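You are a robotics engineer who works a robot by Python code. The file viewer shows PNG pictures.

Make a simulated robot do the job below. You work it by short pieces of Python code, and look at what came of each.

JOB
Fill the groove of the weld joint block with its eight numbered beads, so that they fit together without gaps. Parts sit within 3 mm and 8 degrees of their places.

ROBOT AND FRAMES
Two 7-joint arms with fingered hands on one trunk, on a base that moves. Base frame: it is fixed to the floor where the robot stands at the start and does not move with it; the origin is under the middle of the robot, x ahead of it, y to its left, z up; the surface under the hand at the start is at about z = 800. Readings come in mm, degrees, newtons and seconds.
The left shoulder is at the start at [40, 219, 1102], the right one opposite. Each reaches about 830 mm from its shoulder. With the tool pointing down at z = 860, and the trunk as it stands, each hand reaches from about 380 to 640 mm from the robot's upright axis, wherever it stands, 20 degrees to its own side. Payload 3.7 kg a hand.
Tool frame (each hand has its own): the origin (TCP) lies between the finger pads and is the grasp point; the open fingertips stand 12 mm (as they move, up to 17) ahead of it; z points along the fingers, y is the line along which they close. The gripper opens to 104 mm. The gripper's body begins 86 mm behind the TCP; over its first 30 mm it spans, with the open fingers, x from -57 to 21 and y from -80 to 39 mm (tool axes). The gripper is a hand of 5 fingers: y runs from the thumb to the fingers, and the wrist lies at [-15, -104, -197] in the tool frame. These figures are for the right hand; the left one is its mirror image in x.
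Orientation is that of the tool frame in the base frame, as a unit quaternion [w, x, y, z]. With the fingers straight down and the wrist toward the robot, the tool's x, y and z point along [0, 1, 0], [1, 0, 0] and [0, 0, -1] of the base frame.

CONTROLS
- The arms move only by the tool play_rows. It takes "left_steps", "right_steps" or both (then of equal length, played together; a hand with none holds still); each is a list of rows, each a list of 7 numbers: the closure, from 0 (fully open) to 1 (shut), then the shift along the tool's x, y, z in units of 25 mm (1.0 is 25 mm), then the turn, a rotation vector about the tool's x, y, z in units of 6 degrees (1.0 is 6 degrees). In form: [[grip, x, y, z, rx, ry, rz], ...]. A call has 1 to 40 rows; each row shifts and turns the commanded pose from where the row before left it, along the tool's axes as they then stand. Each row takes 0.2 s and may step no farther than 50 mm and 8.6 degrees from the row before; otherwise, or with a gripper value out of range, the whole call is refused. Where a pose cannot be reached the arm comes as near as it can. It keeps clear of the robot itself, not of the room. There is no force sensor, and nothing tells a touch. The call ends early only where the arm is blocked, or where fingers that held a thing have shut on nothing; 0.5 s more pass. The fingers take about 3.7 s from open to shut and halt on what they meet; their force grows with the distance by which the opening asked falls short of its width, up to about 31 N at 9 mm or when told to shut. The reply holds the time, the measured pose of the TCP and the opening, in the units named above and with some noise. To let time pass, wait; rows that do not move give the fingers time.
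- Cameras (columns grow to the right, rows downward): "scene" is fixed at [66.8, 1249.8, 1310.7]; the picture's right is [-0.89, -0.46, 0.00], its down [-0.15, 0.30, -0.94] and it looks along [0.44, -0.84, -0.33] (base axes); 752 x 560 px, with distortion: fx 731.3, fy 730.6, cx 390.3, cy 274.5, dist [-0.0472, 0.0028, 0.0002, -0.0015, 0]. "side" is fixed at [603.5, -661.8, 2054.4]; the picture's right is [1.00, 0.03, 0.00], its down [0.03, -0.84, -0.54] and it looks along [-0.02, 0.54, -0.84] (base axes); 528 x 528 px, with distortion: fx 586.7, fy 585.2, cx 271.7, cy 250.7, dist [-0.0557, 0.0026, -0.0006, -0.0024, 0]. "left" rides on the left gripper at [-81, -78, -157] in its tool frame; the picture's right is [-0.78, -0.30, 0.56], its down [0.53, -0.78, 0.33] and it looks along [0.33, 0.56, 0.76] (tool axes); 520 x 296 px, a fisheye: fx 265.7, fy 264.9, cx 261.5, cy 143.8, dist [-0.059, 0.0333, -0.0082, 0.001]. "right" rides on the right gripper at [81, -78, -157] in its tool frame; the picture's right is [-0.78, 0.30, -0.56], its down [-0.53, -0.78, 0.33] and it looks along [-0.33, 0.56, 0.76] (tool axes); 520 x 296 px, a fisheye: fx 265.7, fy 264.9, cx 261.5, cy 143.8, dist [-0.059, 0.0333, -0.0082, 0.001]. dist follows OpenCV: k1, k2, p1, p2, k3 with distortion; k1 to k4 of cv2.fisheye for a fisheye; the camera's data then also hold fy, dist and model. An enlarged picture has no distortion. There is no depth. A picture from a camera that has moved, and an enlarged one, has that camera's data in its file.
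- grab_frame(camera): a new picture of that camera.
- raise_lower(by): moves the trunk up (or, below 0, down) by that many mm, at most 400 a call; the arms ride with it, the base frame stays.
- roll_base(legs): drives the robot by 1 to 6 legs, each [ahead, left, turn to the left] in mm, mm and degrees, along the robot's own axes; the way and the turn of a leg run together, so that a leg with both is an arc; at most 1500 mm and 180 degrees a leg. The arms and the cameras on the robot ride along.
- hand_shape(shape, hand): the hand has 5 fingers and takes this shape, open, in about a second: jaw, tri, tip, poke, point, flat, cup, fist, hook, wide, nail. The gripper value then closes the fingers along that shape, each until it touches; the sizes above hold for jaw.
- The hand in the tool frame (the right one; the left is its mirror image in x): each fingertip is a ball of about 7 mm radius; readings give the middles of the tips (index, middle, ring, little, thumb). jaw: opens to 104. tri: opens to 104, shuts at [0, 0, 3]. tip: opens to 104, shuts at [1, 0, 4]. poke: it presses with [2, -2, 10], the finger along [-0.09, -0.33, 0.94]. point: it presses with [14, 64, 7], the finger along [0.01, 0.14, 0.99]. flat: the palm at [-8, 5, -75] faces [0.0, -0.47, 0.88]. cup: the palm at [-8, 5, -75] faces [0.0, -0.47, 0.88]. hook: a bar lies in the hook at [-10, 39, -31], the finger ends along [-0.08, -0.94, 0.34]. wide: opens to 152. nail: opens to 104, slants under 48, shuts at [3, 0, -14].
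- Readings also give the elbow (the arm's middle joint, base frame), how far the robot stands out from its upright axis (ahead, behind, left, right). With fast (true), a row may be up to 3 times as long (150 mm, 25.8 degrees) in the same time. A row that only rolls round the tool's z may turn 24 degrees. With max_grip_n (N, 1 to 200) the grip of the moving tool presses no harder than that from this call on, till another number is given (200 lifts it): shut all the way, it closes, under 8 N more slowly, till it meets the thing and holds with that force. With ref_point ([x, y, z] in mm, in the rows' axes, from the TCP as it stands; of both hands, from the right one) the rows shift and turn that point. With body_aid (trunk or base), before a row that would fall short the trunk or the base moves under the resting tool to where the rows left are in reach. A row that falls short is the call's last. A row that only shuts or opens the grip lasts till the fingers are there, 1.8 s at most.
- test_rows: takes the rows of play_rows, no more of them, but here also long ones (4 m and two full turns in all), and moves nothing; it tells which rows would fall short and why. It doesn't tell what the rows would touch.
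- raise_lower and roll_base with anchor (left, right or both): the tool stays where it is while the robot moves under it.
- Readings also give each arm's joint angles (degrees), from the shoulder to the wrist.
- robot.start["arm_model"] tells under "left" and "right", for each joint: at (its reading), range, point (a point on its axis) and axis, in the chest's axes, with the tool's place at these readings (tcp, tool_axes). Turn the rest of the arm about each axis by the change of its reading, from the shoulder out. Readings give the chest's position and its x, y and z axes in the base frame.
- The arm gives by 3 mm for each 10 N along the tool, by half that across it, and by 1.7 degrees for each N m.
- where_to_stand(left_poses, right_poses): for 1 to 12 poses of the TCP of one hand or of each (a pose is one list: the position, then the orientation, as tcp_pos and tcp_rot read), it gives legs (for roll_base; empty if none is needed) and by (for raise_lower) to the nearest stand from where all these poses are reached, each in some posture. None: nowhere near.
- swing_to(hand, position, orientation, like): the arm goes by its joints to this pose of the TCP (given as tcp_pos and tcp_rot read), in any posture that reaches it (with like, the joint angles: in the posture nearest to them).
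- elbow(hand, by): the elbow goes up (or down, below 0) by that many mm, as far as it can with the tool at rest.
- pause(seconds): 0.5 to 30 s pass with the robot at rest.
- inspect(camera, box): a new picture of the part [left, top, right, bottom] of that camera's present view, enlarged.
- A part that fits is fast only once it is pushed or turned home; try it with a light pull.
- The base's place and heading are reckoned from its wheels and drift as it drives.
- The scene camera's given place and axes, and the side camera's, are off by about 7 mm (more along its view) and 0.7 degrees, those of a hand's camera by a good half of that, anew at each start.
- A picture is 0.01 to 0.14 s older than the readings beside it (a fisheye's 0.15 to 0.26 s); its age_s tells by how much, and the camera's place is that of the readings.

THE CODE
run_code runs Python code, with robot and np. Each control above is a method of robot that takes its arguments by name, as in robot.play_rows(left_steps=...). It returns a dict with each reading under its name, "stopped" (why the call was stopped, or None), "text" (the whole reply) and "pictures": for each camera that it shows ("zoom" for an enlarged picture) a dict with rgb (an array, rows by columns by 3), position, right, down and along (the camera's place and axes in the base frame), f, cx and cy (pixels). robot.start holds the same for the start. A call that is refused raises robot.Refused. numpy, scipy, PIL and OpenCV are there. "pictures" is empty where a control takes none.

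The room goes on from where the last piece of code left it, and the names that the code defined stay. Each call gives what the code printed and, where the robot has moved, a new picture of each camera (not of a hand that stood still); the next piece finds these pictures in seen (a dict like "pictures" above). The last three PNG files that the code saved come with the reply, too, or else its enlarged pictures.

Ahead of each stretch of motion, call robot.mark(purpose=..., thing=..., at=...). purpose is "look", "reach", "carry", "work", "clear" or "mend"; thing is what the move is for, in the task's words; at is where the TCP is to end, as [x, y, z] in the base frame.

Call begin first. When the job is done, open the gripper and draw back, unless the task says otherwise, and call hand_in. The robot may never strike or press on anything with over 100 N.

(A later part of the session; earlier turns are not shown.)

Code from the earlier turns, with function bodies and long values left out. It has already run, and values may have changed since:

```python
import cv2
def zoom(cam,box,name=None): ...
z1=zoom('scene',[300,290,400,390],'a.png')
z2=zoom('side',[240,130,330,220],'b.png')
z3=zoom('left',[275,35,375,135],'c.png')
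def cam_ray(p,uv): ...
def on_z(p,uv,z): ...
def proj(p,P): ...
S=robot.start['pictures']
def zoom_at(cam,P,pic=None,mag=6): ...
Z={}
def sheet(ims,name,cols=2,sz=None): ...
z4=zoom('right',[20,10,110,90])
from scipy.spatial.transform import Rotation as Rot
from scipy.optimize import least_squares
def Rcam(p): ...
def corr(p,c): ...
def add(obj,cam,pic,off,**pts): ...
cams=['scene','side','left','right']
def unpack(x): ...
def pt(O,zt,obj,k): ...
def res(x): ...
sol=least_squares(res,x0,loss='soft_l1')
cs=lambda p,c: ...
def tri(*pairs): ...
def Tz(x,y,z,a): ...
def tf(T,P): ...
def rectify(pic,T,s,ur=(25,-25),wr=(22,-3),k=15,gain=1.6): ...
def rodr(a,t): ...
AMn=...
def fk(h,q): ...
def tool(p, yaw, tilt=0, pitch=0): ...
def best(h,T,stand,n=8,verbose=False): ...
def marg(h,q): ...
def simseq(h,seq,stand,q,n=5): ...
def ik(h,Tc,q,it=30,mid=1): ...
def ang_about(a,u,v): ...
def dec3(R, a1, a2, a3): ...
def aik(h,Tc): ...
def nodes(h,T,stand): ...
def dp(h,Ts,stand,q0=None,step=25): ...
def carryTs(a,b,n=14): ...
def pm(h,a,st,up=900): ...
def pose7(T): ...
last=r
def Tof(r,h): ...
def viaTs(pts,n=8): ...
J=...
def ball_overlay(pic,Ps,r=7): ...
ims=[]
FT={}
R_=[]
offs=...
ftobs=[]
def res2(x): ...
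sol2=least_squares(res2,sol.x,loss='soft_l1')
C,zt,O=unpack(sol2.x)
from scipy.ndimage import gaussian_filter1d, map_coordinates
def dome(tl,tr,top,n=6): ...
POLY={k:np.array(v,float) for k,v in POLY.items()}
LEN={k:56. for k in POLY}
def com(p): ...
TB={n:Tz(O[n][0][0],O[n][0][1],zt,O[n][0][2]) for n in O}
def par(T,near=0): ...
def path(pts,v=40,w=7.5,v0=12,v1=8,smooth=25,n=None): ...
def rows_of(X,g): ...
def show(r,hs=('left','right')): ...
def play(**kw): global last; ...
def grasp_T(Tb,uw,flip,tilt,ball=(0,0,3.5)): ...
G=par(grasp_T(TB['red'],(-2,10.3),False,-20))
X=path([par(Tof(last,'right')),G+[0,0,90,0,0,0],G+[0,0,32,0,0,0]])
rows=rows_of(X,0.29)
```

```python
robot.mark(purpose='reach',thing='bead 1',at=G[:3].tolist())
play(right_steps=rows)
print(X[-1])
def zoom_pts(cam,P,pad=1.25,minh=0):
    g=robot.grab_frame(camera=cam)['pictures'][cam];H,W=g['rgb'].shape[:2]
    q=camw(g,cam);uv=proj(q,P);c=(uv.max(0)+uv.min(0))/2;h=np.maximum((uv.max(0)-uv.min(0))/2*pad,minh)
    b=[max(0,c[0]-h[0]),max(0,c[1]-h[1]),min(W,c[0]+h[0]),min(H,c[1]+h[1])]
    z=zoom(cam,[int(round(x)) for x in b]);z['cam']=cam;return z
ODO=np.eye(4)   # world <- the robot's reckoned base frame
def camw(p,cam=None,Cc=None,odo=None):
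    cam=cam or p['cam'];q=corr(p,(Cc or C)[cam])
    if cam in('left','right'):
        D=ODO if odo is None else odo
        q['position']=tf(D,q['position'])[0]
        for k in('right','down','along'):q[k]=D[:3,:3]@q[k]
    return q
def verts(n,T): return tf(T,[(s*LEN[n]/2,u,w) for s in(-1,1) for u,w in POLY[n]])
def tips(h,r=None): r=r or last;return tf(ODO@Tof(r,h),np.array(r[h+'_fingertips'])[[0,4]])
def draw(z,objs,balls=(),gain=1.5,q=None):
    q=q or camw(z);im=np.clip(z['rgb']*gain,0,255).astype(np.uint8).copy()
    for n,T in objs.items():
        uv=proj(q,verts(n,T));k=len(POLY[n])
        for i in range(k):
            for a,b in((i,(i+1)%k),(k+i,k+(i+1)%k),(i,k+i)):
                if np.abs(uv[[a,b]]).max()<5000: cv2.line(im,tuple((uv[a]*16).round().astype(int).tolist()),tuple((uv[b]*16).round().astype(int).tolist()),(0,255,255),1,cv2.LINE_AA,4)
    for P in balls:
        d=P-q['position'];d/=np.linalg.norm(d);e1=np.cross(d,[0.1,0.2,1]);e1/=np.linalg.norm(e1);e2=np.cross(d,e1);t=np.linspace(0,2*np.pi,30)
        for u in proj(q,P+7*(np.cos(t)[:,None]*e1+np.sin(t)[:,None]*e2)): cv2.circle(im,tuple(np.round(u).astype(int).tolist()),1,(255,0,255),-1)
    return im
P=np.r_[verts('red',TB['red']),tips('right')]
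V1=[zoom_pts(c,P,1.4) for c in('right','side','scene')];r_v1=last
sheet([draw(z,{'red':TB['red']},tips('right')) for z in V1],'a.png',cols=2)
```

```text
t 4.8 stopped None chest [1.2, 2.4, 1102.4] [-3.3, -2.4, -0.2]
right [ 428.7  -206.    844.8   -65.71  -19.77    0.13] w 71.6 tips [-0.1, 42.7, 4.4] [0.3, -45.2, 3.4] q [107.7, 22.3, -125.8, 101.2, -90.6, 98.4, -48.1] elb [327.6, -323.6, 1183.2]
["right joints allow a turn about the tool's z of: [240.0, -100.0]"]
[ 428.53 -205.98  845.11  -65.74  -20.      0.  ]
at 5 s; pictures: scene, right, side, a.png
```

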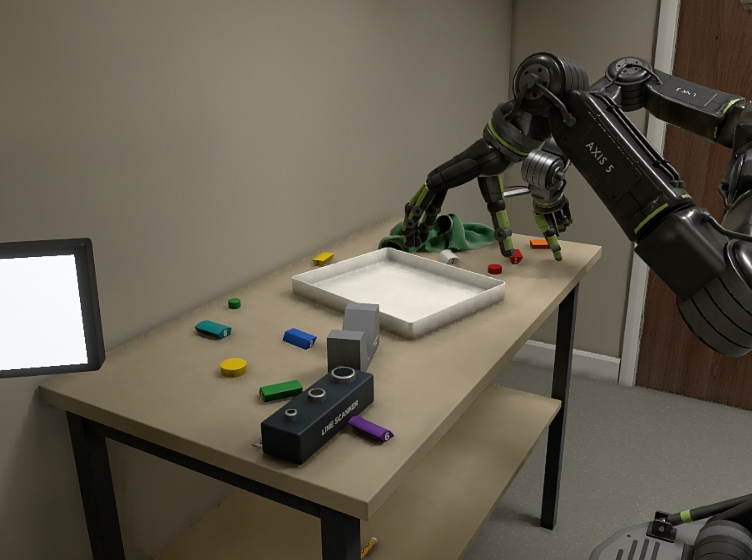

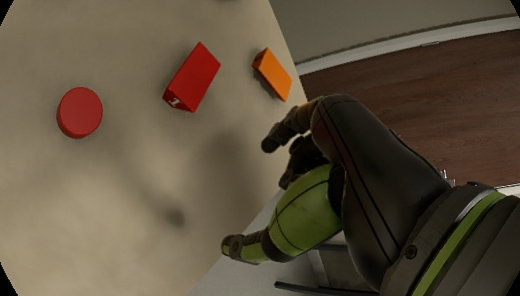

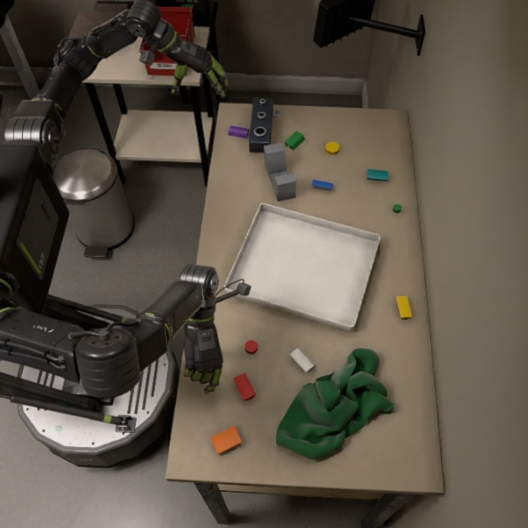

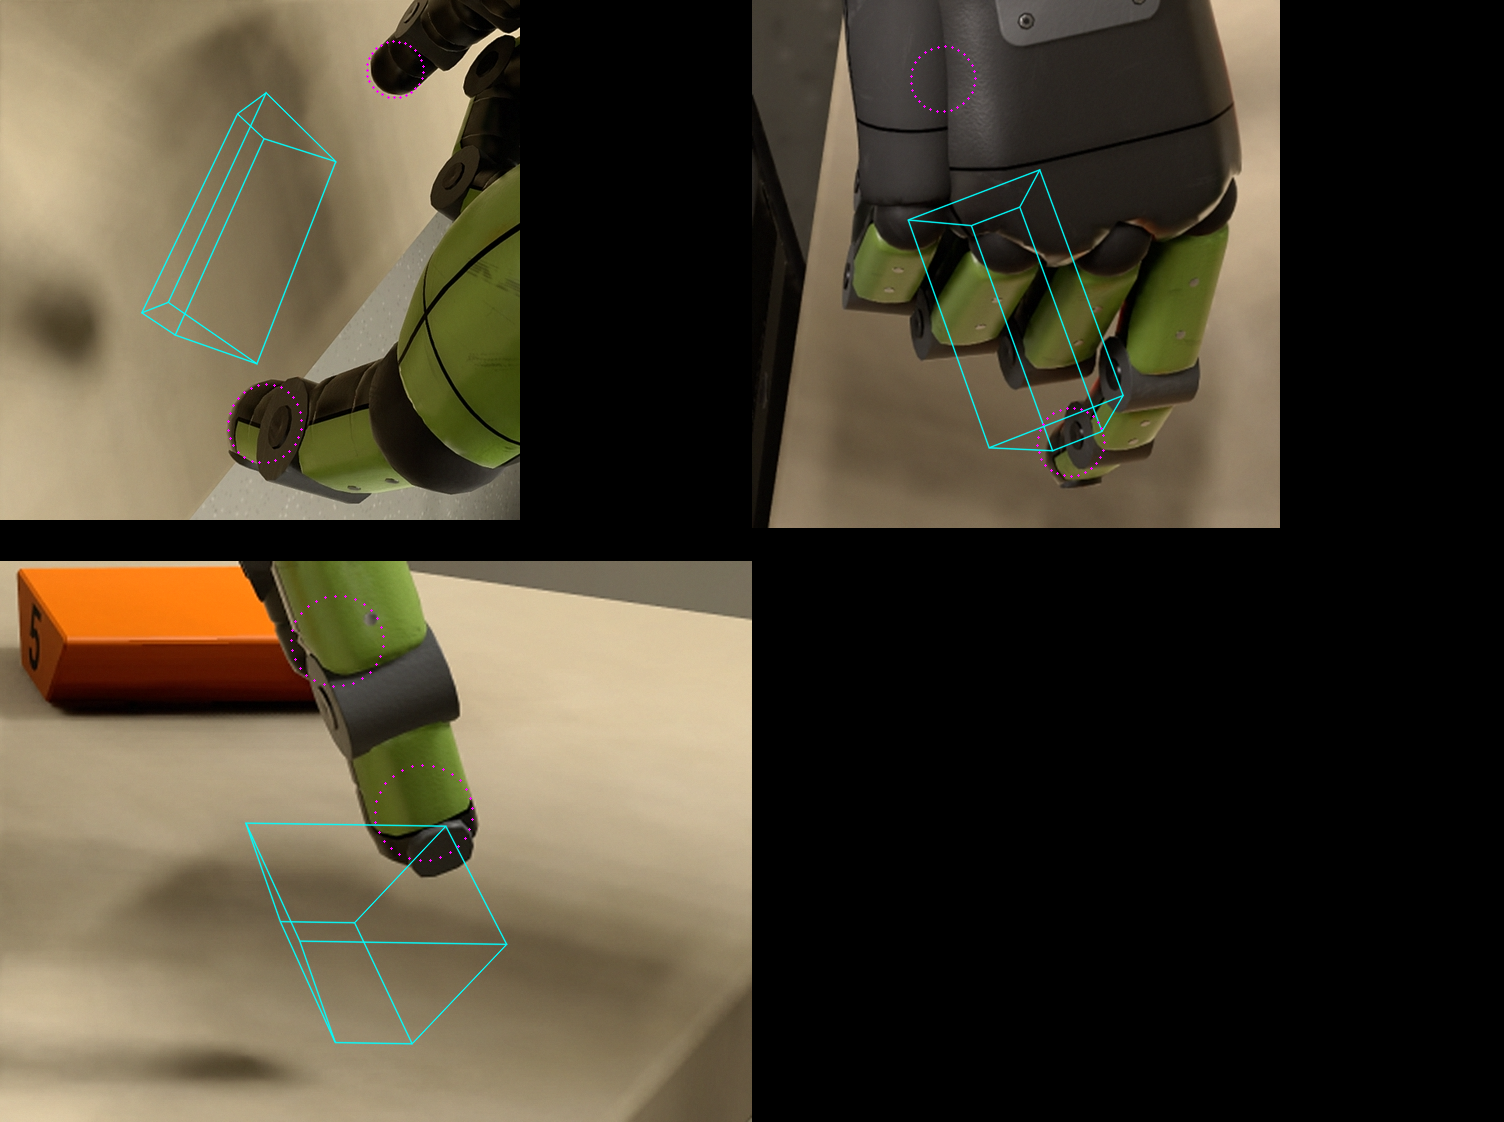

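```python
sd=cs(S['side'],'side');sc=cs(S['scene'],'scene')
p=on_z(sd,(244.5,387),812)[0];print(p)
TB['red']=Tz(p[0],p[1],zt,-55)
def edge_samples(n,T,q,step=2.0,skip_bottom=False):
    # points (object frame) on the visible edges, their directions, and whether they are outline edges
    p=POLY[n];k=len(p);L=LEN[n]/2;r=0.35 if n=='block' else 0.7
    e=np.roll(p,-1,0)-p;ln=np.linalg.norm(e,axis=1);e=e/ln[:,None];nr=np.stack([-e[:,1],e[:,0]],1)
    if nr[0,1]>0:nr=-nr
    o=tf(np.linalg.inv(T),q['position'])[0];E=[]
    for i in range(k):
        j=(i+1)%k;N=np.r_[0,nr[i]];Np=np.r_[0,nr[i-1]]
        for s in(-1,1):E.append((np.r_[s*L,p[i]],np.r_[s*L,p[j]],N,np.array([s,0,0.]),True))
        E.append((np.r_[-L,p[i]],np.r_[L,p[i]],N,Np,nr[i-1]@e[i]<0))
    out=[]
    for a,b,n1,n2,cv in E:
        l=np.linalg.norm(b-a);d=(b-a)/l;m=1.8
        if skip_bottom and a[2]<.1 and b[2]<.1:continue
        for t in (np.arange(m,l-m+1e-6,step) if l>2*m+step else [l/2]):
            P=a+d*t;v=o-P;v/=np.linalg.norm(v);f1,f2=n1@v,n2@v
            if max(f1,f2)<0.03 or (not cv and min(f1,f2)<0.05):continue
            sil=min(f1,f2)<0
            if not sil and (n1@n2>.85 or min(f1,f2)<.1):continue
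            bis=(n1+n2)/np.linalg.norm(n1+n2)
            if cv:
                c=P-bis*r/(bis@n1)
                if sil:
                    w=np.cross(d,v);w/=np.linalg.norm(w);w*=np.sign(w@bis);P=c+r*w
                else:P=c+r*bis
            out.append(np.r_[P,d,sil,bis])
    return np.array(out)
def inside(n,T,Pw,m=0.0):
    P=tf(np.linalg.inv(T),Pw);p=POLY[n];x,y=P[:,1],P[:,2];c=np.zeros(len(P),bool)
    for (x1,y1),(x2,y2) in zip(p,np.roll(p,-1,0)):
        if y1!=y2:c^=((y1>y)!=(y2>y))&(x<(x2-x1)*(y-y1)/(y2-y1)+x1)
    return c&(np.abs(P[:,0])<LEN[n]/2+m)
def hand_caps(h,r=None):
    r=r or last;T=ODO@Tof(r,h);f=np.array(r[h+'_fingertips']);s=np.array([1 if h=='right' else -1,1,1]);i,t=f[0],f[4]
    L=[(i,i+[0,2,-18],8),(i+[0,2,-18],s*[5,0,-40]+[0,i[1]*.45+20,0],10),(s*[5,0,-40]+[0,i[1]*.45+20,0],s*[10,22,-72],11),(t,t*[1,1,0]+[0,0,-22],10),(t*[1,1,0]+[0,0,-22],t*[1,.6,0]+[0,-16,-52],12),(t*[1,.6,0]+[0,-16,-52],s*[5,-35,-100],17)]
    for k in(1,2,3):L+=[(f[k],f[k]+[0,14,14],10),(f[k]+[0,14,14],f[k]+[0,34,10],10),(f[k]+[0,34,10],f[k]+[0,26,-30],11)]
    for x in(-40,-15,8):L.append((s*[x,18,-80],s*[x*.6-6,-45,-125],18))
    L.append((s*[-15,-45,-125],s*[-15,-104,-197],42))
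    return [(tf(T,a)[0],tf(T,b)[0],rr) for a,b,rr in L]
def visible(Pw,o,objs,caps):
    ok=np.ones(len(Pw),bool);v=o-Pw;D=np.linalg.norm(v,axis=1,keepdims=True);v=v/D
    ts=np.r_[np.arange(1.5,30,1.5),np.arange(30,160,4)];Q=(Pw[:,None]+v[:,None]*ts[None,:,None]).reshape(-1,3)
    for n,T in objs.items(): ok&=~inside(n,T,Q).reshape(len(Pw),-1)[:,1:].any(1)
    for a,b,r in caps:
        for t in np.linspace(0,1,7):
            c=a+(b-a)*t;w=c-Pw;s=np.clip((w*v).sum(1),0,D[:,0]);ok&=np.linalg.norm(w-v*s[:,None],axis=1)>r
    return ok
def find_edges(z,q,n,T,objs,caps,rng_mm,skip_bottom=False):
    E=edge_samples(n,T,q,3.0 if n=='block' else 1.5,skip_bottom);Pw=tf(T,E[:,:3]);ok=visible(Pw+0.3*E[:,7:10]@T[:3,:3].T,q['position'],objs,caps)
    uv=proj(q,Pw);d=proj(q,Pw+E[:,3:6]@T[:3,:3].T*.5)-uv;d/=np.linalg.norm(d,axis=1,keepdims=True);nn=np.stack([-d[:,1],d[:,0]],1)
    k=q['f']/np.median((Pw-q['position'])@q['along']);R=max(2.5,rng_mm*k);H,W=z['rgb'].shape[:2]
    ok&=(uv[:,0]>4)&(uv[:,0]<W-5)&(uv[:,1]>4)&(uv[:,1]<H-5)
    E,uv,nn=E[ok],uv[ok],nn[ok]
    if len(E)==0:return None
    if 'lab' not in z:
        z['lab']=cv2.GaussianBlur(cv2.cvtColor(z['rgb'].astype(np.float32)/255,cv2.COLOR_RGB2Lab),(0,0),0.9)
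    s=np.arange(-R-1,R+1.01,.25);Q=uv[:,None]+nn[:,None]*s[None,:,None]
    I=np.stack([map_coordinates(z['lab'][...,c],[Q[...,1],Q[...,0]],order=1,mode='nearest') for c in range(3)],-1)
    g=np.linalg.norm(I[:,8:]-I[:,:-8],axis=-1)/2;s=s[4:-4];i=(g*np.exp(-.5*(s/R/1.2)**2)).argmax(1);gm=g[np.arange(len(i)),i]
    ok=(gm>0.7)&(i>0)&(i<len(s)-1)
    return dict(P=E[ok,:3],uv=(uv+nn*s[i][:,None])[ok],n=nn[ok],w=np.where(E[ok,6]>0,1,.6)*np.where(E[ok,2]<.8,.6,1),k=k)
def dT(x):
    T=np.eye(4);T[:3,:3]=Rot.from_rotvec(np.radians(x[3:6])).as_matrix();T[:3,3]=x[:3];return T
def fit(n,T,views,dof=(0,1,5),objs={},caps=None,rngs=(4,2.5,1.5,.8,.6),prior=None,quiet=False,qs=None):
    caps=hand_caps('left')+hand_caps('right') if caps is None else caps;dof=list(dof);T0=T.copy();x=np.zeros(len(dof));qs=qs or [camw(z) for z in views]
    c=np.eye(4);c[:3,3]=np.r_[0,com(POLY[n])];ci=np.linalg.inv(c)
    def mk(x):
        y=np.zeros(6);y[dof]=x;return T0@c@dT(y)@ci
    for rg in rngs:
        oo={k:v for k,v in objs.items() if k!=n}
        if n=='block':oo[n]=T
        M=[(q,find_edges(z,q,n,T,oo,caps,rg)) for z,q in zip(views,qs)];M=[(q,m) for q,m in M if m is not None and len(m['P'])]
        f=lambda x:np.concatenate([((proj(q,tf(mk(x),m['P']))-m['uv'])*m['n']).sum(1)*m['w']/max(.6,m['k']*.12*max(1,rg)) for q,m in M]+[x/(np.array(prior)[dof] if prior is not None else 30)])
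        s=least_squares(f,x,loss='cauchy');x=s.x;T=mk(x)
    if not quiet:
        r=f(x);print(n,'dx',x,'n',[len(m['P']) for q,m in M],'inl',round(float((np.abs(r)<2).mean()),2),'sd',np.sqrt(np.diag(np.linalg.inv(s.jac.T@s.jac+1e-9*np.eye(len(x))))))
    return T
def ps(T): return np.r_[T[:3,3],Rot.from_matrix(T[:3,:3]).as_euler('ZYX',degrees=True)]
V2=[zoom_pts(c,verts('red',TB['red']),1.5) for c in('right','side','scene')]
T=fit('red',TB['red'],V2[1:],rngs=(6,6,4,2.5,1.5,.8,.6));print(ps(T));TB['red']=T
print(ps(fit('red',T,V2[1:],dof=range(6))))
print(ps(fit('red',T,V2[:1])));print(ps(fit('red',T,V2[:1],dof=(0,1,2,5))))
V2o=zoom_pts('right',verts('orange',TB['orange']),1.4)
sheet([draw(z,{'red':T,'orange':TB['orange']}) for z in V2+[V2o]],'a.png',cols=2)
```

```text
[ 523.7  -227.14  812.  ]
red dx [-0.52  2.87 -6.91] n [136, 91] inl 0.7 sd [0.05 0.02 0.06]
[ 525.86 -225.25  799.52  -61.91    0.      0.  ]
red dx [ 0.03 -0.11 -0.13  1.59  0.16 -0.08] n [132, 85] inl 0.79 sd [0.05 0.03 0.07 0.3  0.14 0.07]
[ 526.   -225.18  799.44  -61.99    0.16    1.59]
red dx [-0.08 -2.02 -0.03] n [99] inl 0.83 sd [0.06 0.02 0.07]
[ 524.04 -226.13  799.52  -61.94    0.      0.  ]
red dx [-2.31 -0.9   3.67 -0.05] n [136] inl 1.0 sd [0.09 0.05 0.12 0.06]
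[ 523.98 -223.64  803.19  -61.96    0.      0.  ]
at 5 s; pictures: a.png
```

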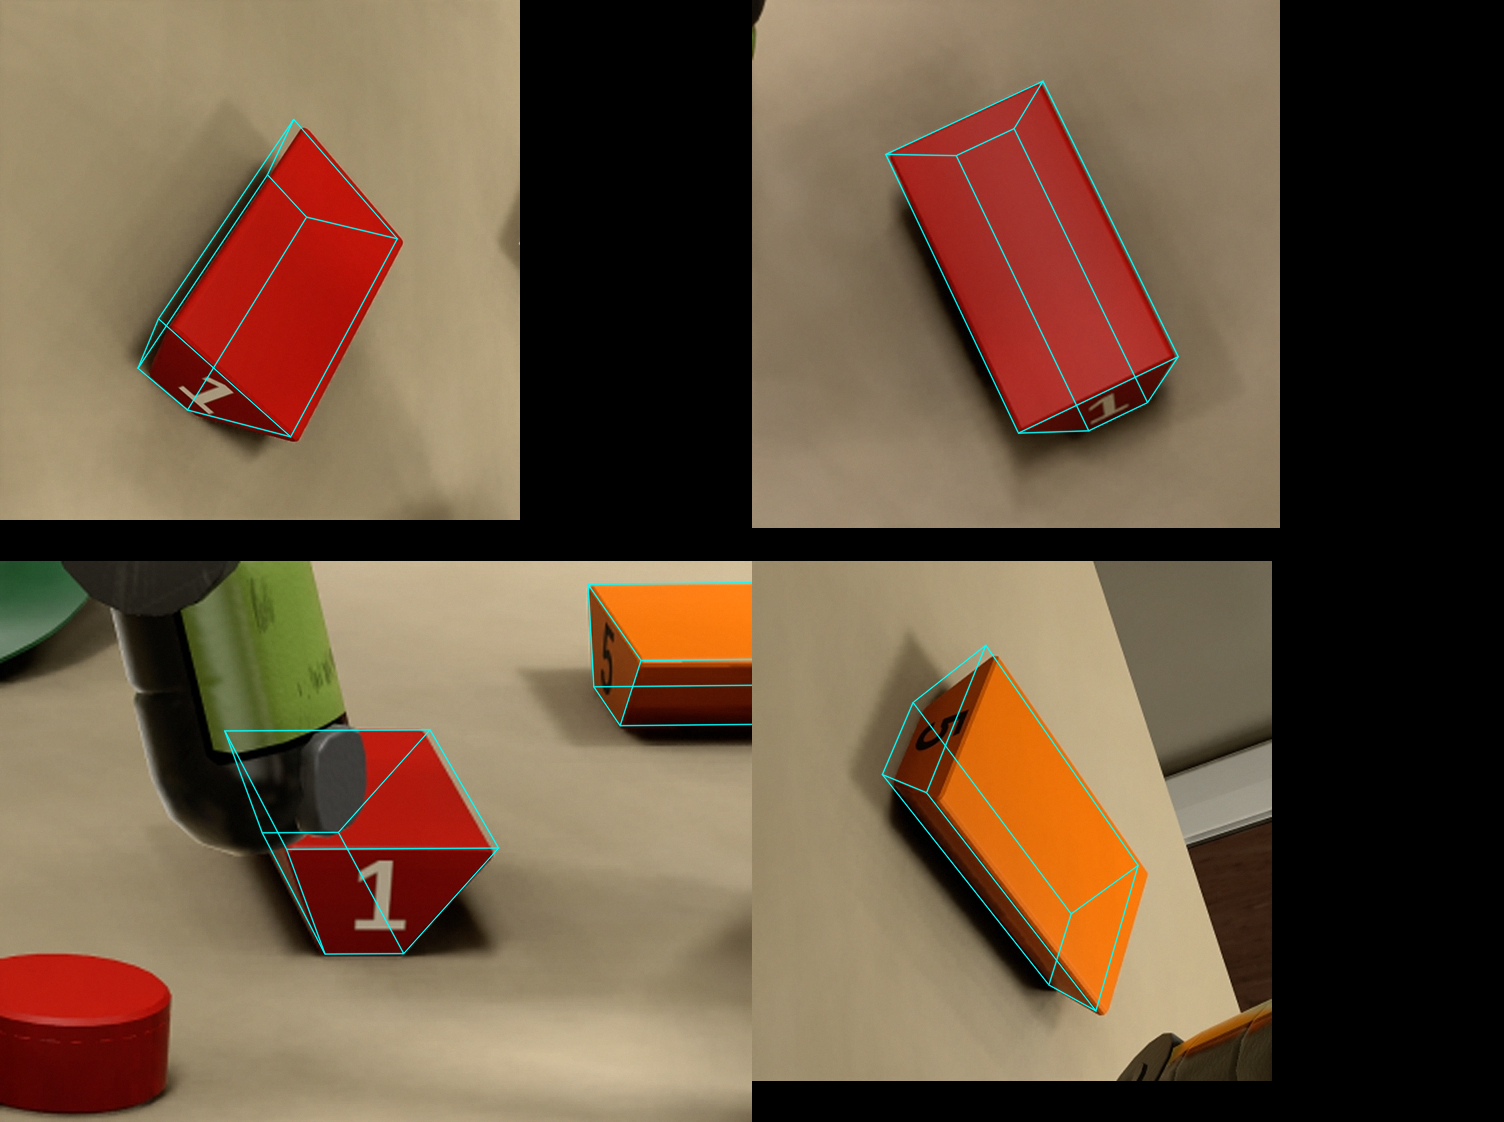

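```python
EO=[]   # edge observations: dict(z,obj key,name,m,pose id,stand)
STAND=0
def add_edges(z,n,key,T,pid,objs={},caps=None,pre=True):
    caps=hand_caps('left')+hand_caps('right') if caps is None else caps
    q=camw(z)
    T2=fit(n,T,[z],dof=range(6),objs=objs,caps=caps,rngs=(3,2,1.2,.8,.6) if pre else (.8,.6),prior=[3,3,3,.15,.15,.5],quiet=True)
    oo={k:v for k,v in objs.items() if k!=n}
    if n=='block':oo[n]=T2
    m=find_edges(z,q,n,T2,oo,caps,.6)
    if m is None or len(m['P'])<15:return
    r=((proj(q,tf(T2,m['P']))-m['uv'])*m['n']).sum(1);ok=np.abs(r)<max(1.2,m['k']*.3)
    m={k:(v[ok] if k!='k' else v) for k,v in m.items()}
    EO.append(dict(z=z,key=key,m=m,pid=pid,stand=STAND));KEYS.setdefault(key,T.copy())
KEYS={}
T00={n:Tz(O[n][0][0],O[n][0][1],zt,O[n][0][2]) for n in O}
caps0=hand_caps('left',robot.start)+hand_caps('right',robot.start)
for (n,c),z in Z.items():
    z['cam']=c
    if (n,c) in (('red','right'),('green','right')):continue
    add_edges(z,n,n+'0' if n=='red' else n,T00[n],c+'0',objs={'block':T00['block']},caps=caps0,pre=False)
for z,c in((z1,'scene'),(z2,'side'),(z3,'left'),(z4,'right')):
    z['cam']=c;add_edges(z,'block','block',T00['block'],c+'0',caps=caps0,pre=False)
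for z in V2: add_edges(z,'red','red',TB['red'],z['cam']+'1')
add_edges(V2o,'orange','orange',TB['orange'],'right1')
FO=[]
for (h,c,i),(cc,z,P,uv) in zip(offs,ftobs): z['cam']=c;FO.append(dict(z=z,P=P,uv=uv,pid=h+'0',stand=0))
tp=tips('right',r_v1)
FO+=[dict(z=V1[0],P=tp[0],uv=np.array([397,68.]),pid='right1',stand=0),dict(z=V1[0],P=tp[1],uv=np.array([266,424.]),pid='right1',stand=0),dict(z=V1[1],P=tp[0],uv=np.array([1076-752,454.]),pid='right1',stand=0),dict(z=V1[2],P=tp[1],uv=np.array([424,820-561.]),pid='right1',stand=0)]
PID={'left0':Tof(robot.start,'left'),'right0':Tof(robot.start,'right'),'right1':Tof(r_v1,'right')}
ODOS={0:np.eye(4)};PERR={}
def movecam(q,D):
    q=dict(q);q['position']=D[:3,:3]@q['position']+D[:3,3]
    for k in('right','down','along'):q[k]=D[:3,:3]@q[k]
    return q
def bundle(sp=.6,sr=.12):
    global C,zt,ODO
    keys=list(KEYS);pids=list(PID);sts=[s for s in ODOS if s]
    x0=np.r_[np.concatenate([C[c] for c in cams]),zt,1.,np.concatenate([ps(KEYS[k])[[0,1,3]] for k in keys]),np.zeros(6*len(pids)),np.zeros(6*len(sts))]
    ctr=Tz(600,200,800,0)
    def un(x):
        Cc={c:x[6*i:6*i+6] for i,c in enumerate(cams)};i=26;K={};E={};D={0:np.eye(4)}
        for k in keys:K[k]=Tz(x[i],x[i+1],x[24],x[i+2]);i+=3
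        for p in pids:E[p]=PID[p]@dT(x[i:i+6])@np.linalg.inv(PID[p]);i+=6
        for s in sts:D[s]=ctr@dT(x[i:i+6])@np.linalg.inv(ctr)@ODOS[s];i+=6
        return Cc,K,E,D
    def f(x,det=False):
        Cc,K,E,D=un(x);R=[]
        for o in EO:
            z=o['z'];m=o['m'];q=corr(z,Cc[z['cam']])
            if z['cam'] in('left','right'):q=movecam(q,D[o['stand']]@E[o['pid']])
            r=((proj(q,tf(K[o['key']],m['P']*x[25]))-m['uv'])*m['n']).sum(1)
            if det and np.sqrt((r**2).mean())/m['k']>.3:print('  ',o['key'],z['cam'],o['pid'],round(np.sqrt((r**2).mean())/m['k'],2))
            R.append(r*m['w']/max(.5,m['k']*.15)*np.sqrt(8/len(r)))
        for o in FO:
            z=o['z'];q=corr(z,Cc[z['cam']]);P=o['P'] if z['cam'] in('left','right') else tf(D[o['stand']]@E[o['pid']],o['P'])[0]
            R.append((proj(q,P)[0]-o['uv'])*((P-q['position'])@q['along'])/q['f']/0.8)
        for c in cams:R.append(Cc[c]/(np.array([5,5,10,.45,.45,.45])*(1 if c in('scene','side') else .55)))
        i=26+3*len(keys);R.append((x[i:i+6*len(pids)].reshape(-1,6)/([sp]*3+[sr]*3)).ravel());R.append([(x[25]-1)/.005])
        for s in sts:
            p=ps(np.linalg.inv(ctr)@D[s]@ctr);R.append([p[2]/.7,p[4]/.04,p[5]/.04])
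        return np.concatenate(R)
    s=least_squares(f,x0,loss='soft_l1',x_scale='jac',max_nfev=15);C,K,E,D=un(s.x);zt=s.x[24];KEYS.update(K);ODOS.update(D);ODO=ODOS[STAND];PERR.update(E);f(s.x,True)
    sdv=np.sqrt(np.diag(np.linalg.pinv(s.jac.T@s.jac)))
    print(C,'zt',round(zt,2),'scale',round(s.x[25],4));print('sd left',sdv[12:18],'right',sdv[18:24],'zt',sdv[24])
    for p in pids[-4:]:print(p,(E[p]@PID[p])[:3,3]-PID[p][:3,3],ps(E[p])[3:])
    for st in sts:print('odo',ps(np.linalg.inv(ctr)@D[st]@ctr))
    for k in keys:
        if k in TB and k not in DONE:TB[k]=K[k]
DONE=set()
bundle()
for k in TB:print(k,ps(TB[k]))
print(ps(fit('red',TB['red'],V2[:1],dof=(0,1,2,5))))
G=par(grasp_T(TB['red'],(-2,10.3),False,-20,ball=(0,-1,3.9)));print(G)
```

```text
purple scene scene0 0.33
   purple left left0 0.54
   purple side side0 0.4
   teal scene scene0 0.34
   teal left left0 0.31
   block side side0 0.32
   block left left0 0.38
   block right right0 0.46
{'scene': array([  3.37,  -1.51, -13.55,  -0.22,   0.02,   0.14]), 'side': array([-6.18,  0.36,  7.26, -0.14, -0.01,  0.16]), 'left': array([ 3.02,  0.85,  0.41, -0.11,  0.33,  0.12]), 'right': array([ 2.8 ,  2.19, -2.37,  0.02, -0.  , -0.15])} zt 801.03 scale 1.0063
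sd left [0.79 0.7  0.65 0.13 0.14 0.13] right [0.63 0.57 0.61 0.11 0.11 0.12] zt 0.8043329959643749
left0 [ 0.06 -0.23  0.97] [-0.02  0.04 -0.01]
right0 [-0.11  0.04 -0.06] [-0.02 -0.05  0.08]
right1 [ 0.18  0.19 -0.58] [0.03 0.1  0.04]
block [584.83 367.69 801.03  16.93   0.     0.  ]
red [ 524.67 -223.76  801.03  -61.95    0.      0.  ]
blue [702.31 354.16 801.03 -12.36   0.     0.  ]
yellow [887.3  -19.06 801.03 -83.33   0.     0.  ]
green [627.32 507.45 801.03  51.98   0.     0.  ]
orange [ 490.87 -341.99  801.03 -151.23    0.      0.  ]
purple [461.35 534.78 801.03 -12.64   0.     0.  ]
white [ 652.66 -154.33  801.03  -47.88    0.      0.  ]
teal [852.97 385.9  801.03  -5.29   0.     0.  ]
red dx [-0.77  0.17  2.01 -0.09] n [136] inl 1.0 sd [0.09 0.05 0.11 0.06]
[ 524.46 -223.01  803.04  -62.04    0.      0.  ]
[ 524.55 -224.96  815.    -61.95  -20.     -0.  ]
at 5 s; pictures: none, as the robot has not moved
```

```python
def cur(h,near=0): return par(ODO@Tof(last,h),near)
def go(h,pts,g,test=True,max_grip_n=None,**kw):
    X=path([cur(h,pts[0][3])]+list(pts),**kw);rows=rows_of(X,g)
    if test:
        t=robot.test_rows(**{h+'_steps':rows})['text']
        if 'every row is in reach' not in t:print('NOT PLAYED',len(rows),t);return None
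    k={h+'_steps':rows}
    if max_grip_n:k['max_grip_n']=max_grip_n
    return play(**k)
robot.mark(purpose='reach',thing='bead 1',at=G[:3].tolist())
go('right',[G+[0,0,26,0,0,0]],0.29)
def look(h,n,T=None,cs_=('side','scene'),pad=1.3,objs=None):
    T=TB[n] if T is None else T;P=np.r_[verts(n,T),tips(h)]
    V=[zoom_pts(c,P,pad) for c in (h,)+tuple(cs_)]
    sheet([draw(z,objs or {n:T},tips(h)) for z in V],'a.png',cols=2);return V
V3=look('right','red')
print(ps(fit('red',TB['red'],V3[:1],dof=(0,1,2,5))),ps(fit('red',TB['red'],V3[:1])))
```

```text
t 6.5 stopped None chest [1.5, 2.4, 1102.4] [-3.3, -2.4, -0.2]
right [ 523.4  -224.6   839.6   -61.86  -20.25    0.21] w 71.6 tips [-0.1, 42.7, 4.4] [0.3, -45.2, 3.4] q [103.3, 18.0, -126.4, 78.3, -95.4, 94.5, -68.4] elb [344.4, -304.4, 1162.7]
["right joints allow a turn about the tool's z of: [50.0, -90.0]"]
red dx [ 0.24  3.07 -0.86  0.78] n [174] inl 0.94 sd [0.06 0.12 0.13 0.08]
red dx [-0.12  3.88  0.8 ] n [168] inl 0.88 sd [0.04 0.03 0.1 ]
[ 527.48 -222.51  800.17  -61.17    0.      0.  ] [ 528.02 -221.81  801.03  -61.15    0.      0.  ]
at 6 s; pictures: scene, right, side, a.png
```

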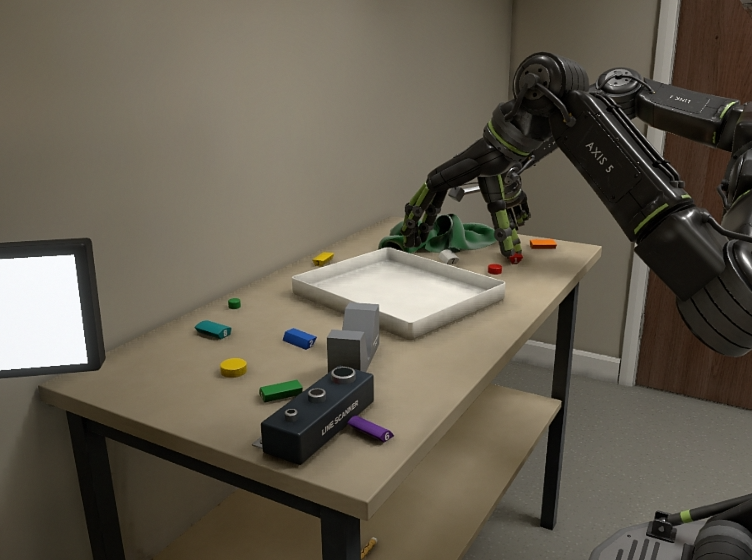

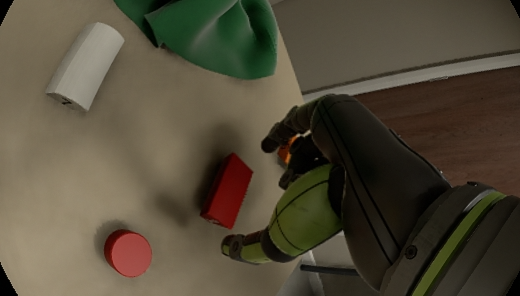

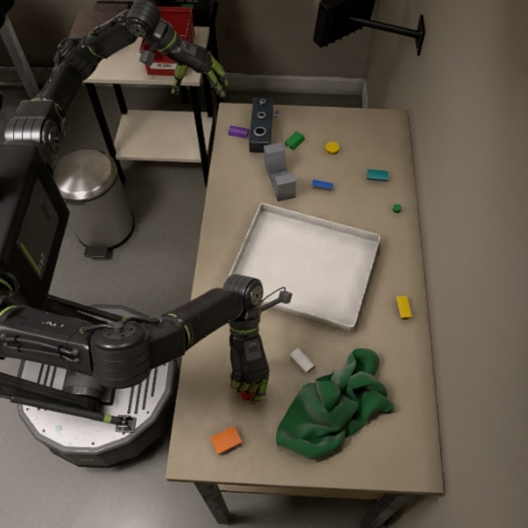

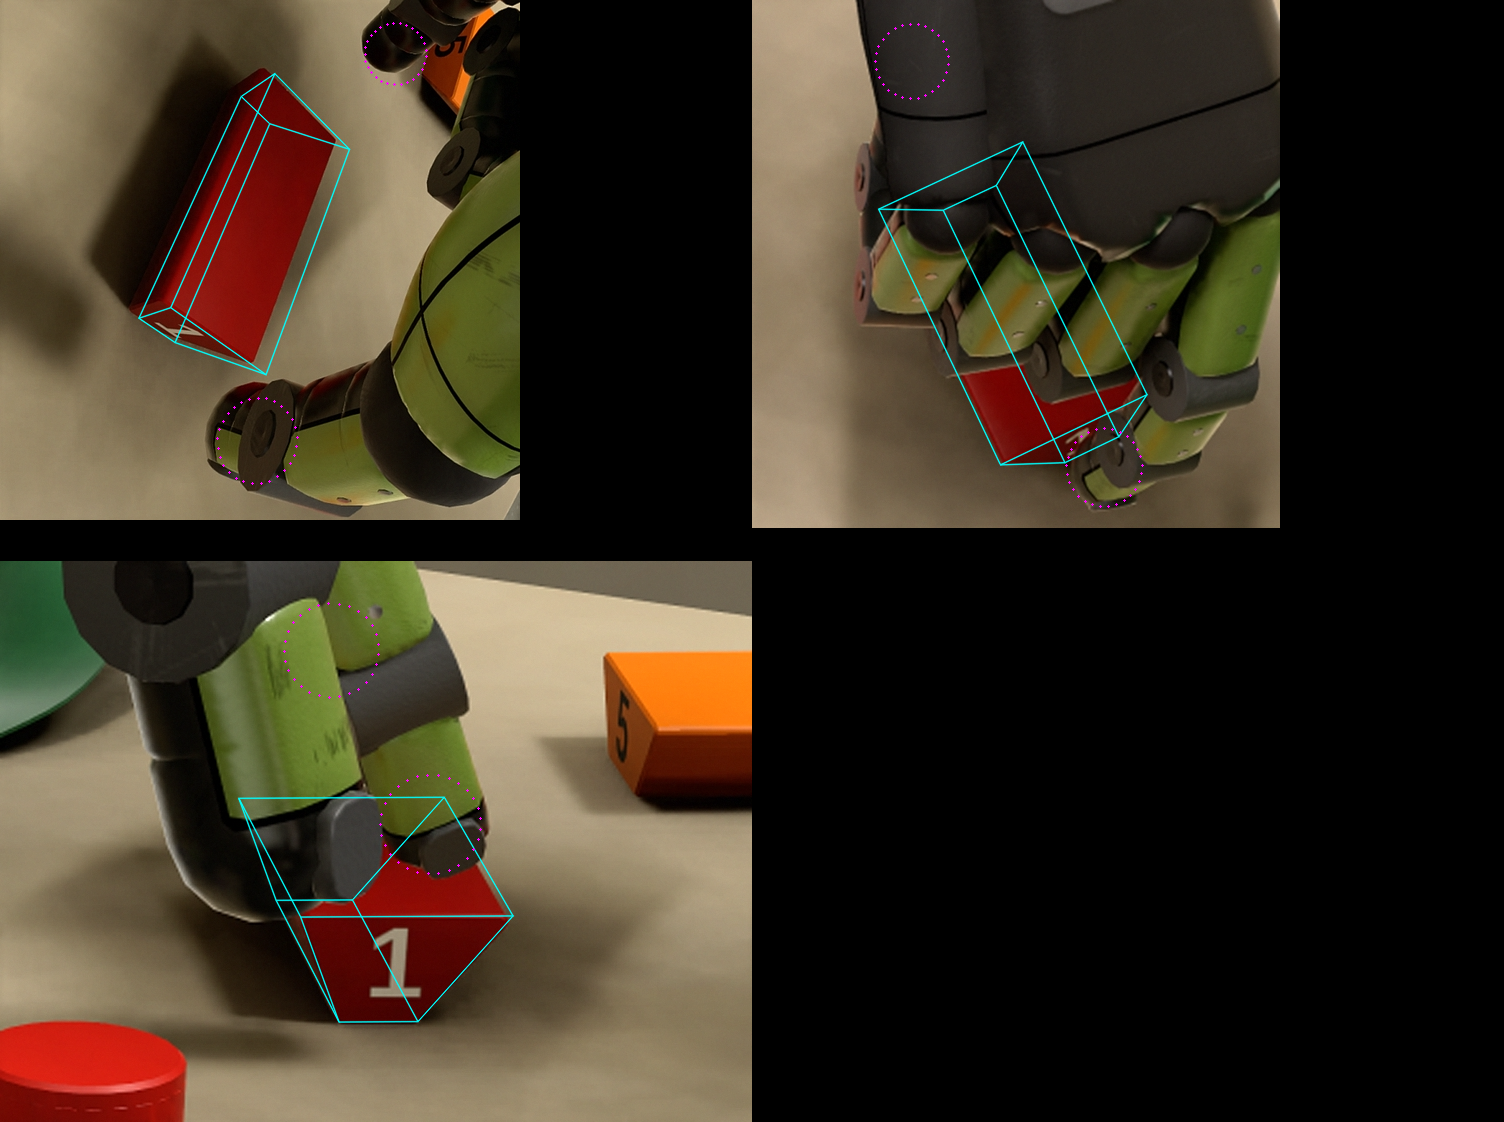

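```python
def Tcam(p):
    T=np.eye(4);T[:3,:3]=Rcam(p);T[:3,3]=p['position'];return T
def vec(T): return np.r_[T[:3,3],np.degrees(Rot.from_matrix(T[:3,:3]).as_rotvec())]
ref=np.linalg.inv(Tof(robot.start,'right'))@Tcam(S['right'])
for nm,p,r in [('start',S['right'],robot.start),('z4',z4,robot.start),('ft',FT['right','right',0][0],robot.start),('V1',V1[0],r_v1),('V2',V2[0],r_v1),('V2o',V2o,r_v1),('V3',V3[0],last),('last',last['pictures'].get('right',V3[0]),last),('seen',seen['right'],last),('new',robot.grab_frame(camera='right')['pictures']['right'],last)]:
    X_=np.linalg.inv(Tof(r,'right'))@Tcam(p);print(nm,p['position'],X_[:3,3],vec(np.linalg.inv(ref)@X_)[3:],p['age_s'],p['f'],p['cx'],p['cy'])
print(last['pictures'].keys())
V4=look('right','red',cs_=())
sheet([draw(V1[0],{},tips('right',r_v1)),draw(V3[0],{},tips('right')),draw(V4[0],{'red':TB['red']},tips('right'))],'a.png',cols=3)
```

```text
start [ 349.3   89.5 1283.3] [  82.41  -76.83 -156.38] [ 0.  0. -0.] 0.211 265.7 261.5 143.8
z4 [ 349.3   89.5 1283.3] [  82.41  -76.83 -156.38] [ 0.  0. -0.] 0.211 543.4 882.3 569.7
ft [ 349.5   89.8 1283.3] [  82.71  -76.63 -156.38] [-0.07  0.03 -0.03] 0.212 1939.8 138.1 329.0
V1 [515.7 -81.8 965.8] [  81.78  -77.79 -157.79] [ 0.06 -0.13 -0.27] 0.217 882.5 372.5 61.4
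V2 [515.7 -81.8 965.8] [  81.78  -77.79 -157.79] [ 0.06 -0.13 -0.27] 0.217 1045.9 568.2 566.9
V2o [515.7 -81.8 965.8] [  81.78  -77.79 -157.79] [ 0.06 -0.13 -0.27] 0.217 1591.5 204.7 705.7
V3 [604.6 -95.2 959.3] [  82.99  -76.39 -157.93] [ 0.1  -0.28 -0.09] 0.212 959.1 363.9 36.2
last [604.6 -95.2 959.3] [  82.99  -76.39 -157.93] [ 0.1  -0.28 -0.09] 0.212 959.1 363.9 36.2
seen [604.6 -95.2 959.3] [  82.99  -76.39 -157.93] [ 0.1  -0.28 -0.09] 0.212 265.7 261.5 143.8
new [604.6 -95.2 959.3] [  82.99  -76.39 -157.93] [ 0.1  -0.28 -0.09] 0.212 265.7 261.5 143.8
dict_keys([])
at 6 s; pictures: a.png
```

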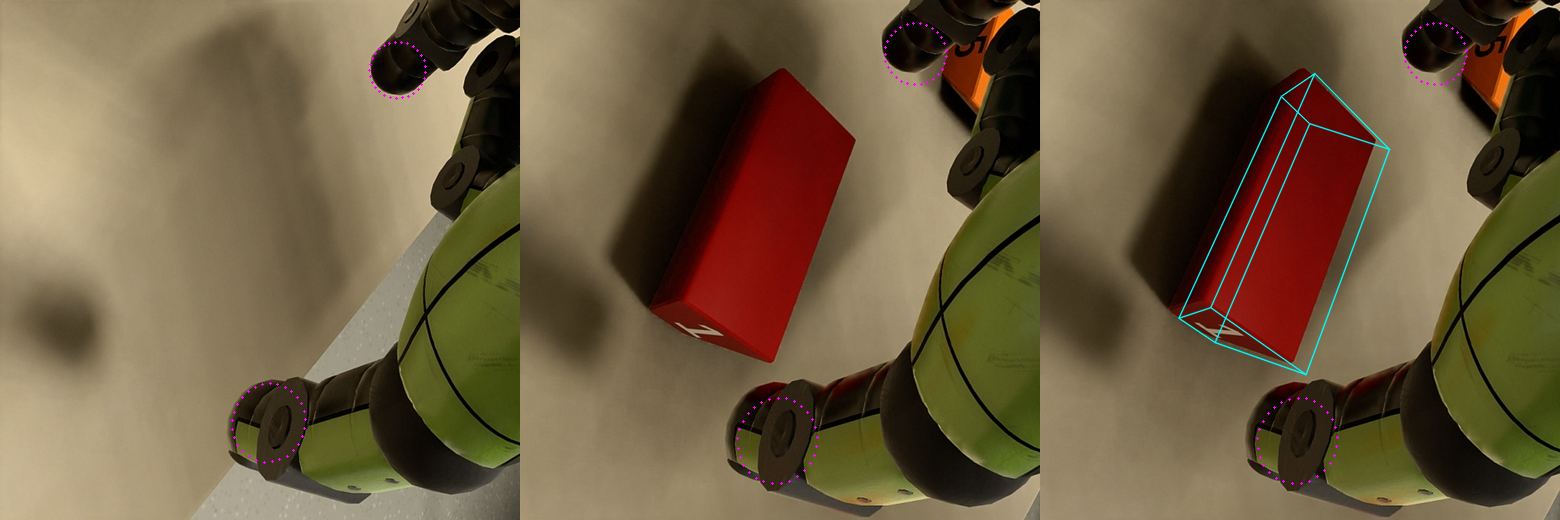

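```python
XN={h:np.linalg.inv(Tof(robot.start,h))@Tcam(S[h]) for h in('left','right')}
def rigid(z,h,Tt):
    T=Tt@XN[h];z.setdefault('given',Tcam(z));z['position']=T[:3,3].copy();z['right'],z['down'],z['along']=T[:3,0].copy(),T[:3,1].copy(),T[:3,2].copy();z['Tt']=Tt;return z
for o in EO+FO:
    z=o['z']
    if z['cam'] in XN:rigid(z,z['cam'],PID[o['pid']])
_zp=zoom_pts
def zoom_pts(cam,P,pad=1.25,minh=0):
    z=_zp(cam,P,pad,minh)
    return rigid(z,cam,Tof(last,cam)) if cam in XN else z
for z in (V3[0],V4[0]):rigid(z,'right',Tof(last,'right'))
PID['right2']=Tof(last,'right')
add_edges(V3[0],'red','red',TB['red'],'right2')
zw=zoom_pts('right',verts('white',TB['white']),1.3);add_edges(zw,'white','white',TB['white'],'right2')
tp=tips('right')
FO+=[dict(z=V3[0],P=tp[0],uv=np.array([391,45.]),pid='right2',stand=0),dict(z=V3[0],P=tp[1],uv=np.array([249,428.]),pid='right2',stand=0),dict(z=V3[1],P=tp[0],uv=np.array([1104-752,472.]),pid='right2',stand=0),dict(z=V3[2],P=tp[1],uv=np.array([432,818-561.]),pid='right2',stand=0)]
bundle(.8,.15)
print(ps(TB['red']),ps(fit('red',TB['red'],V3[:1],dof=(0,1,2,5))),ps(fit('red',TB['red'],V3[:1])))
zt1=zoom_pts('right',tp[:1],minh=22);zt2=zoom_pts('right',tp[1:],minh=26)
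sheet([draw(V3[0],{'red':TB['red']},tp),draw(zw,{'white':TB['white']}),draw(zt1,{},tp,gain=3),draw(zt2,{},tp,gain=3)],'a.png')
```

```text
purple scene scene0 0.33
   purple left left0 0.54
   purple side side0 0.4
   teal scene scene0 0.34
   teal left left0 0.31
   block side side0 0.32
   block left left0 0.38
   block right right0 0.46
{'scene': array([  3.81,  -1.26, -13.53,  -0.21,   0.01,   0.13]), 'side': array([-5.96,  0.86,  7.31, -0.13, -0.02,  0.14]), 'left': array([ 3.12,  0.82,  0.42, -0.12,  0.3 ,  0.1 ]), 'right': array([ 3.51,  2.11, -3.38, -0.06,  0.02, -0.17])} zt 800.87 scale 1.0064
sd left [0.84 0.73 0.66 0.15 0.16 0.14] right [0.53 0.57 0.54 0.13 0.12 0.14] zt 0.8582990596851978
left0 [-0.15 -0.28  0.92] [-0.03  0.06 -0.01]
right0 [ 0.28  0.45 -1.28] [ 0.03 -0.1   0.12]
right1 [ 0.21  0.27 -0.85] [0.28 0.16 0.14]
right2 [-0.13 -0.41  1.03] [-0.49 -0.04 -0.15]
red dx [-0.89  1.35  0.06  0.52] n [176] inl 0.95 sd [0.07 0.12 0.13 0.09]
red dx [-0.86  1.29  0.52] n [176] inl 0.95 sd [0.03 0.03 0.08]
[ 524.77 -223.93  800.87  -61.97    0.      0.  ] [ 525.53 -222.5   800.93  -61.44    0.      0.  ] [ 525.5  -222.55  800.87  -61.44    0.      0.  ]
at 6 s; pictures: a.png
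```

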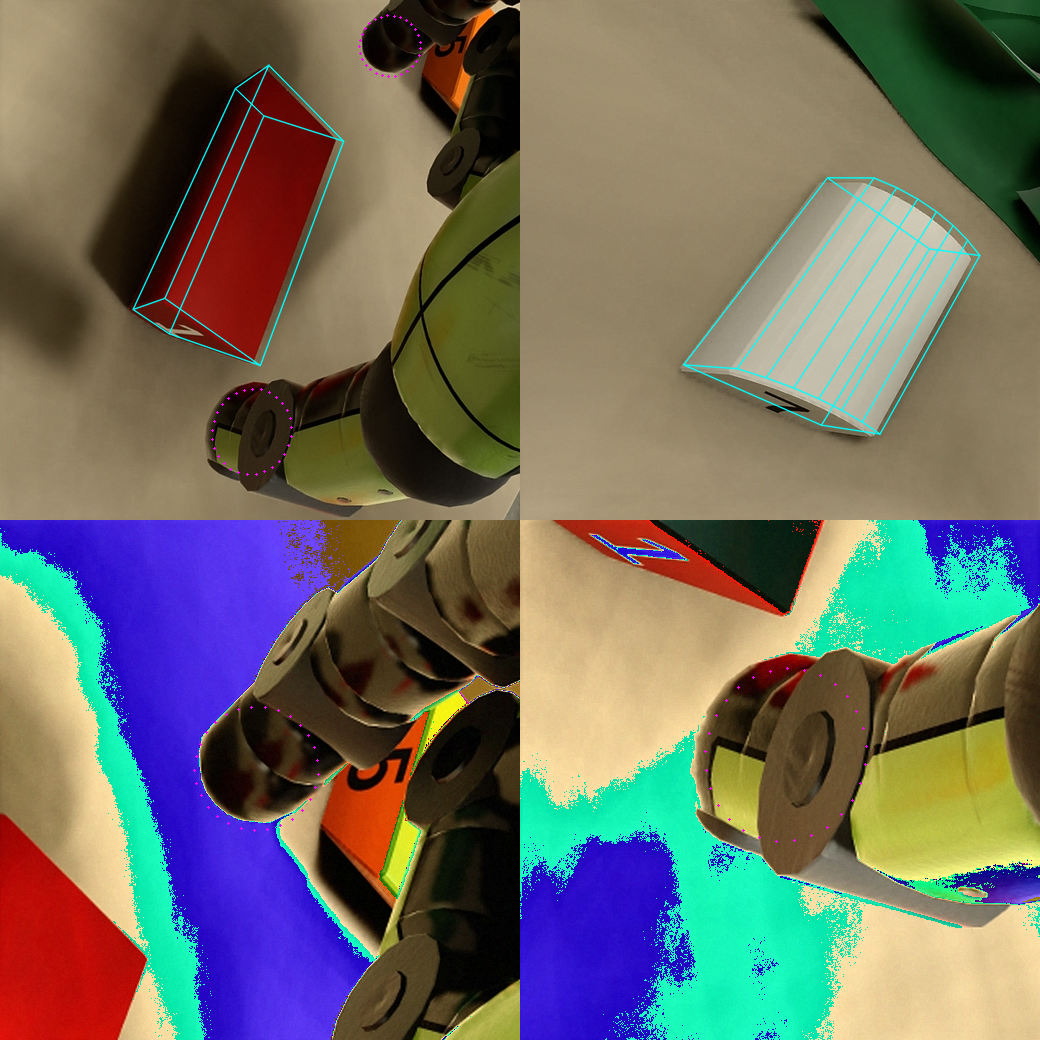

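```python
EST={'right':PERR['right2']@PID['right2'],'left':PERR['left0']@PID['left0']}
def cur(h,near=0): return par(EST[h],near)
def tips(h,r=None): r=r or last;return tf(EST[h],np.array(r[h+'_fingertips'])[[0,4]])
def camw(p,cam=None,Cc=None,odo=None):
    cam=cam or p['cam']
    if cam in XN:
        T=EST[cam]@XN[cam];p=dict(p);p['position']=T[:3,3];p['right'],p['down'],p['along']=T[:3,0],T[:3,1],T[:3,2]
    return corr(p,C[cam])
def blend(A,B,s): return A@dT(vec(np.linalg.inv(A)@B)*s)
def go(h,pts,g,test=True,max_grip_n=None,other=None,**kw):
    X=path([cur(h,pts[0][3])]+list(pts),**kw);n=len(X)-1;Xs={h:X}
    k={h+'_steps':rows_of(X,g(X) if callable(g) else g)}
    if other:
        h2,p2,g2=other;X2=path([cur(h2,p2[0][3])]+list(p2))
        if len(X2)-1>n:
            n=len(X2)-1;X=np.r_[X,np.repeat(X[-1:],n+1-len(X),0)];k={h+'_steps':rows_of(X,g(X) if callable(g) else g)}
        else:X2=path([cur(h2,p2[0][3])]+list(p2),n=n)
        Xs[h2]=X2;k[h2+'_steps']=rows_of(X2,g2)
    if test:
        t=robot.test_rows(**k)['text']
        if test=='only' or t.count('every row is in reach')<1 or 'short' in t:print('NOT PLAYED',n,t);return None
    if max_grip_n:k['max_grip_n']=max_grip_n
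    r=play(**k)
    for hh,X in Xs.items():
        Tt=tool(X[-1,:3],*X[-1,3:]);Tr=ODO@Tof(r,hh);e=vec(np.linalg.inv(Tt)@Tr);print(hh,'rows',n,'reading-target (tool axes)',e)
        EST[hh]=Tr if (np.abs(e[:3]).max()>4 or r['stopped']) else (blend(Tt,Tr,.5) if np.abs(X[-1]-X[0]).max()>60 else Tt)
    return r
def grip(h,g,n=None,rows=1):
    k={h+'_steps':[[g,0,0,0,0,0,0]]*rows}
    if n:k['max_grip_n']=n
    return play(**k)
G=par(grasp_T(TB['red'],(-2,10.3),False,-20,ball=(0,-.4,3.9)));print(G,cur('right'))
robot.mark(purpose='reach',thing='bead 1',at=G[:3].tolist())
go('right',[G],0.29,v=12,v0=8,v1=4)
V=look('right','red')
Tf=fit('red',TB['red'],V[:1],dof=(0,1,2,5));print(tf(np.linalg.inv(Tf),tips('right')))
b=tf(np.linalg.inv(Tf),tips('right'))
if abs(b[:,1].mean()+2)<1.5 and abs(b[:,2].mean()-10.3)<1.5 and abs(b[:,0].mean()+.8)<2:
    grip('right',1,10)
    V=look('right','red')
    Tf=fit('red',TB['red'],V[:1],dof=range(6));print(ps(Tf),tf(np.linalg.inv(Tf),tips('right')))
```

```text
[ 524.37 -224.6   814.83  -61.97  -20.      0.  ] [ 523.27 -225.01  840.63  -62.41  -20.29    0.05]
t 7.4 stopped None chest [1.5, 2.4, 1102.4] [-3.3, -2.4, -0.2]
right [ 524.7  -225.    814.4   -61.42  -19.8     0.17] w 71.6 tips [-0.1, 42.7, 4.4] [0.3, -45.2, 3.4] q [100.5, 17.3, -127.2, 77.1, -97.2, 92.2, -67.4] elb [347.3, -297.0, 1147.2]
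["right joints allow a turn about the tool's z of: [60.0, -90.0]"]
right rows 3 reading-target (tool axes) [ 0.24  0.51  0.37 -0.01  0.2  -0.52]
red dx [-1.33  0.8  -1.63 -0.72] n [144] inl 0.91 sd [0.09 0.13 0.12 0.12]
[[ 44.44  -2.51  11.5 ]
 [-43.46  -2.89  12.3 ]]
at 7 s; pictures: scene, right, side, a.png
```

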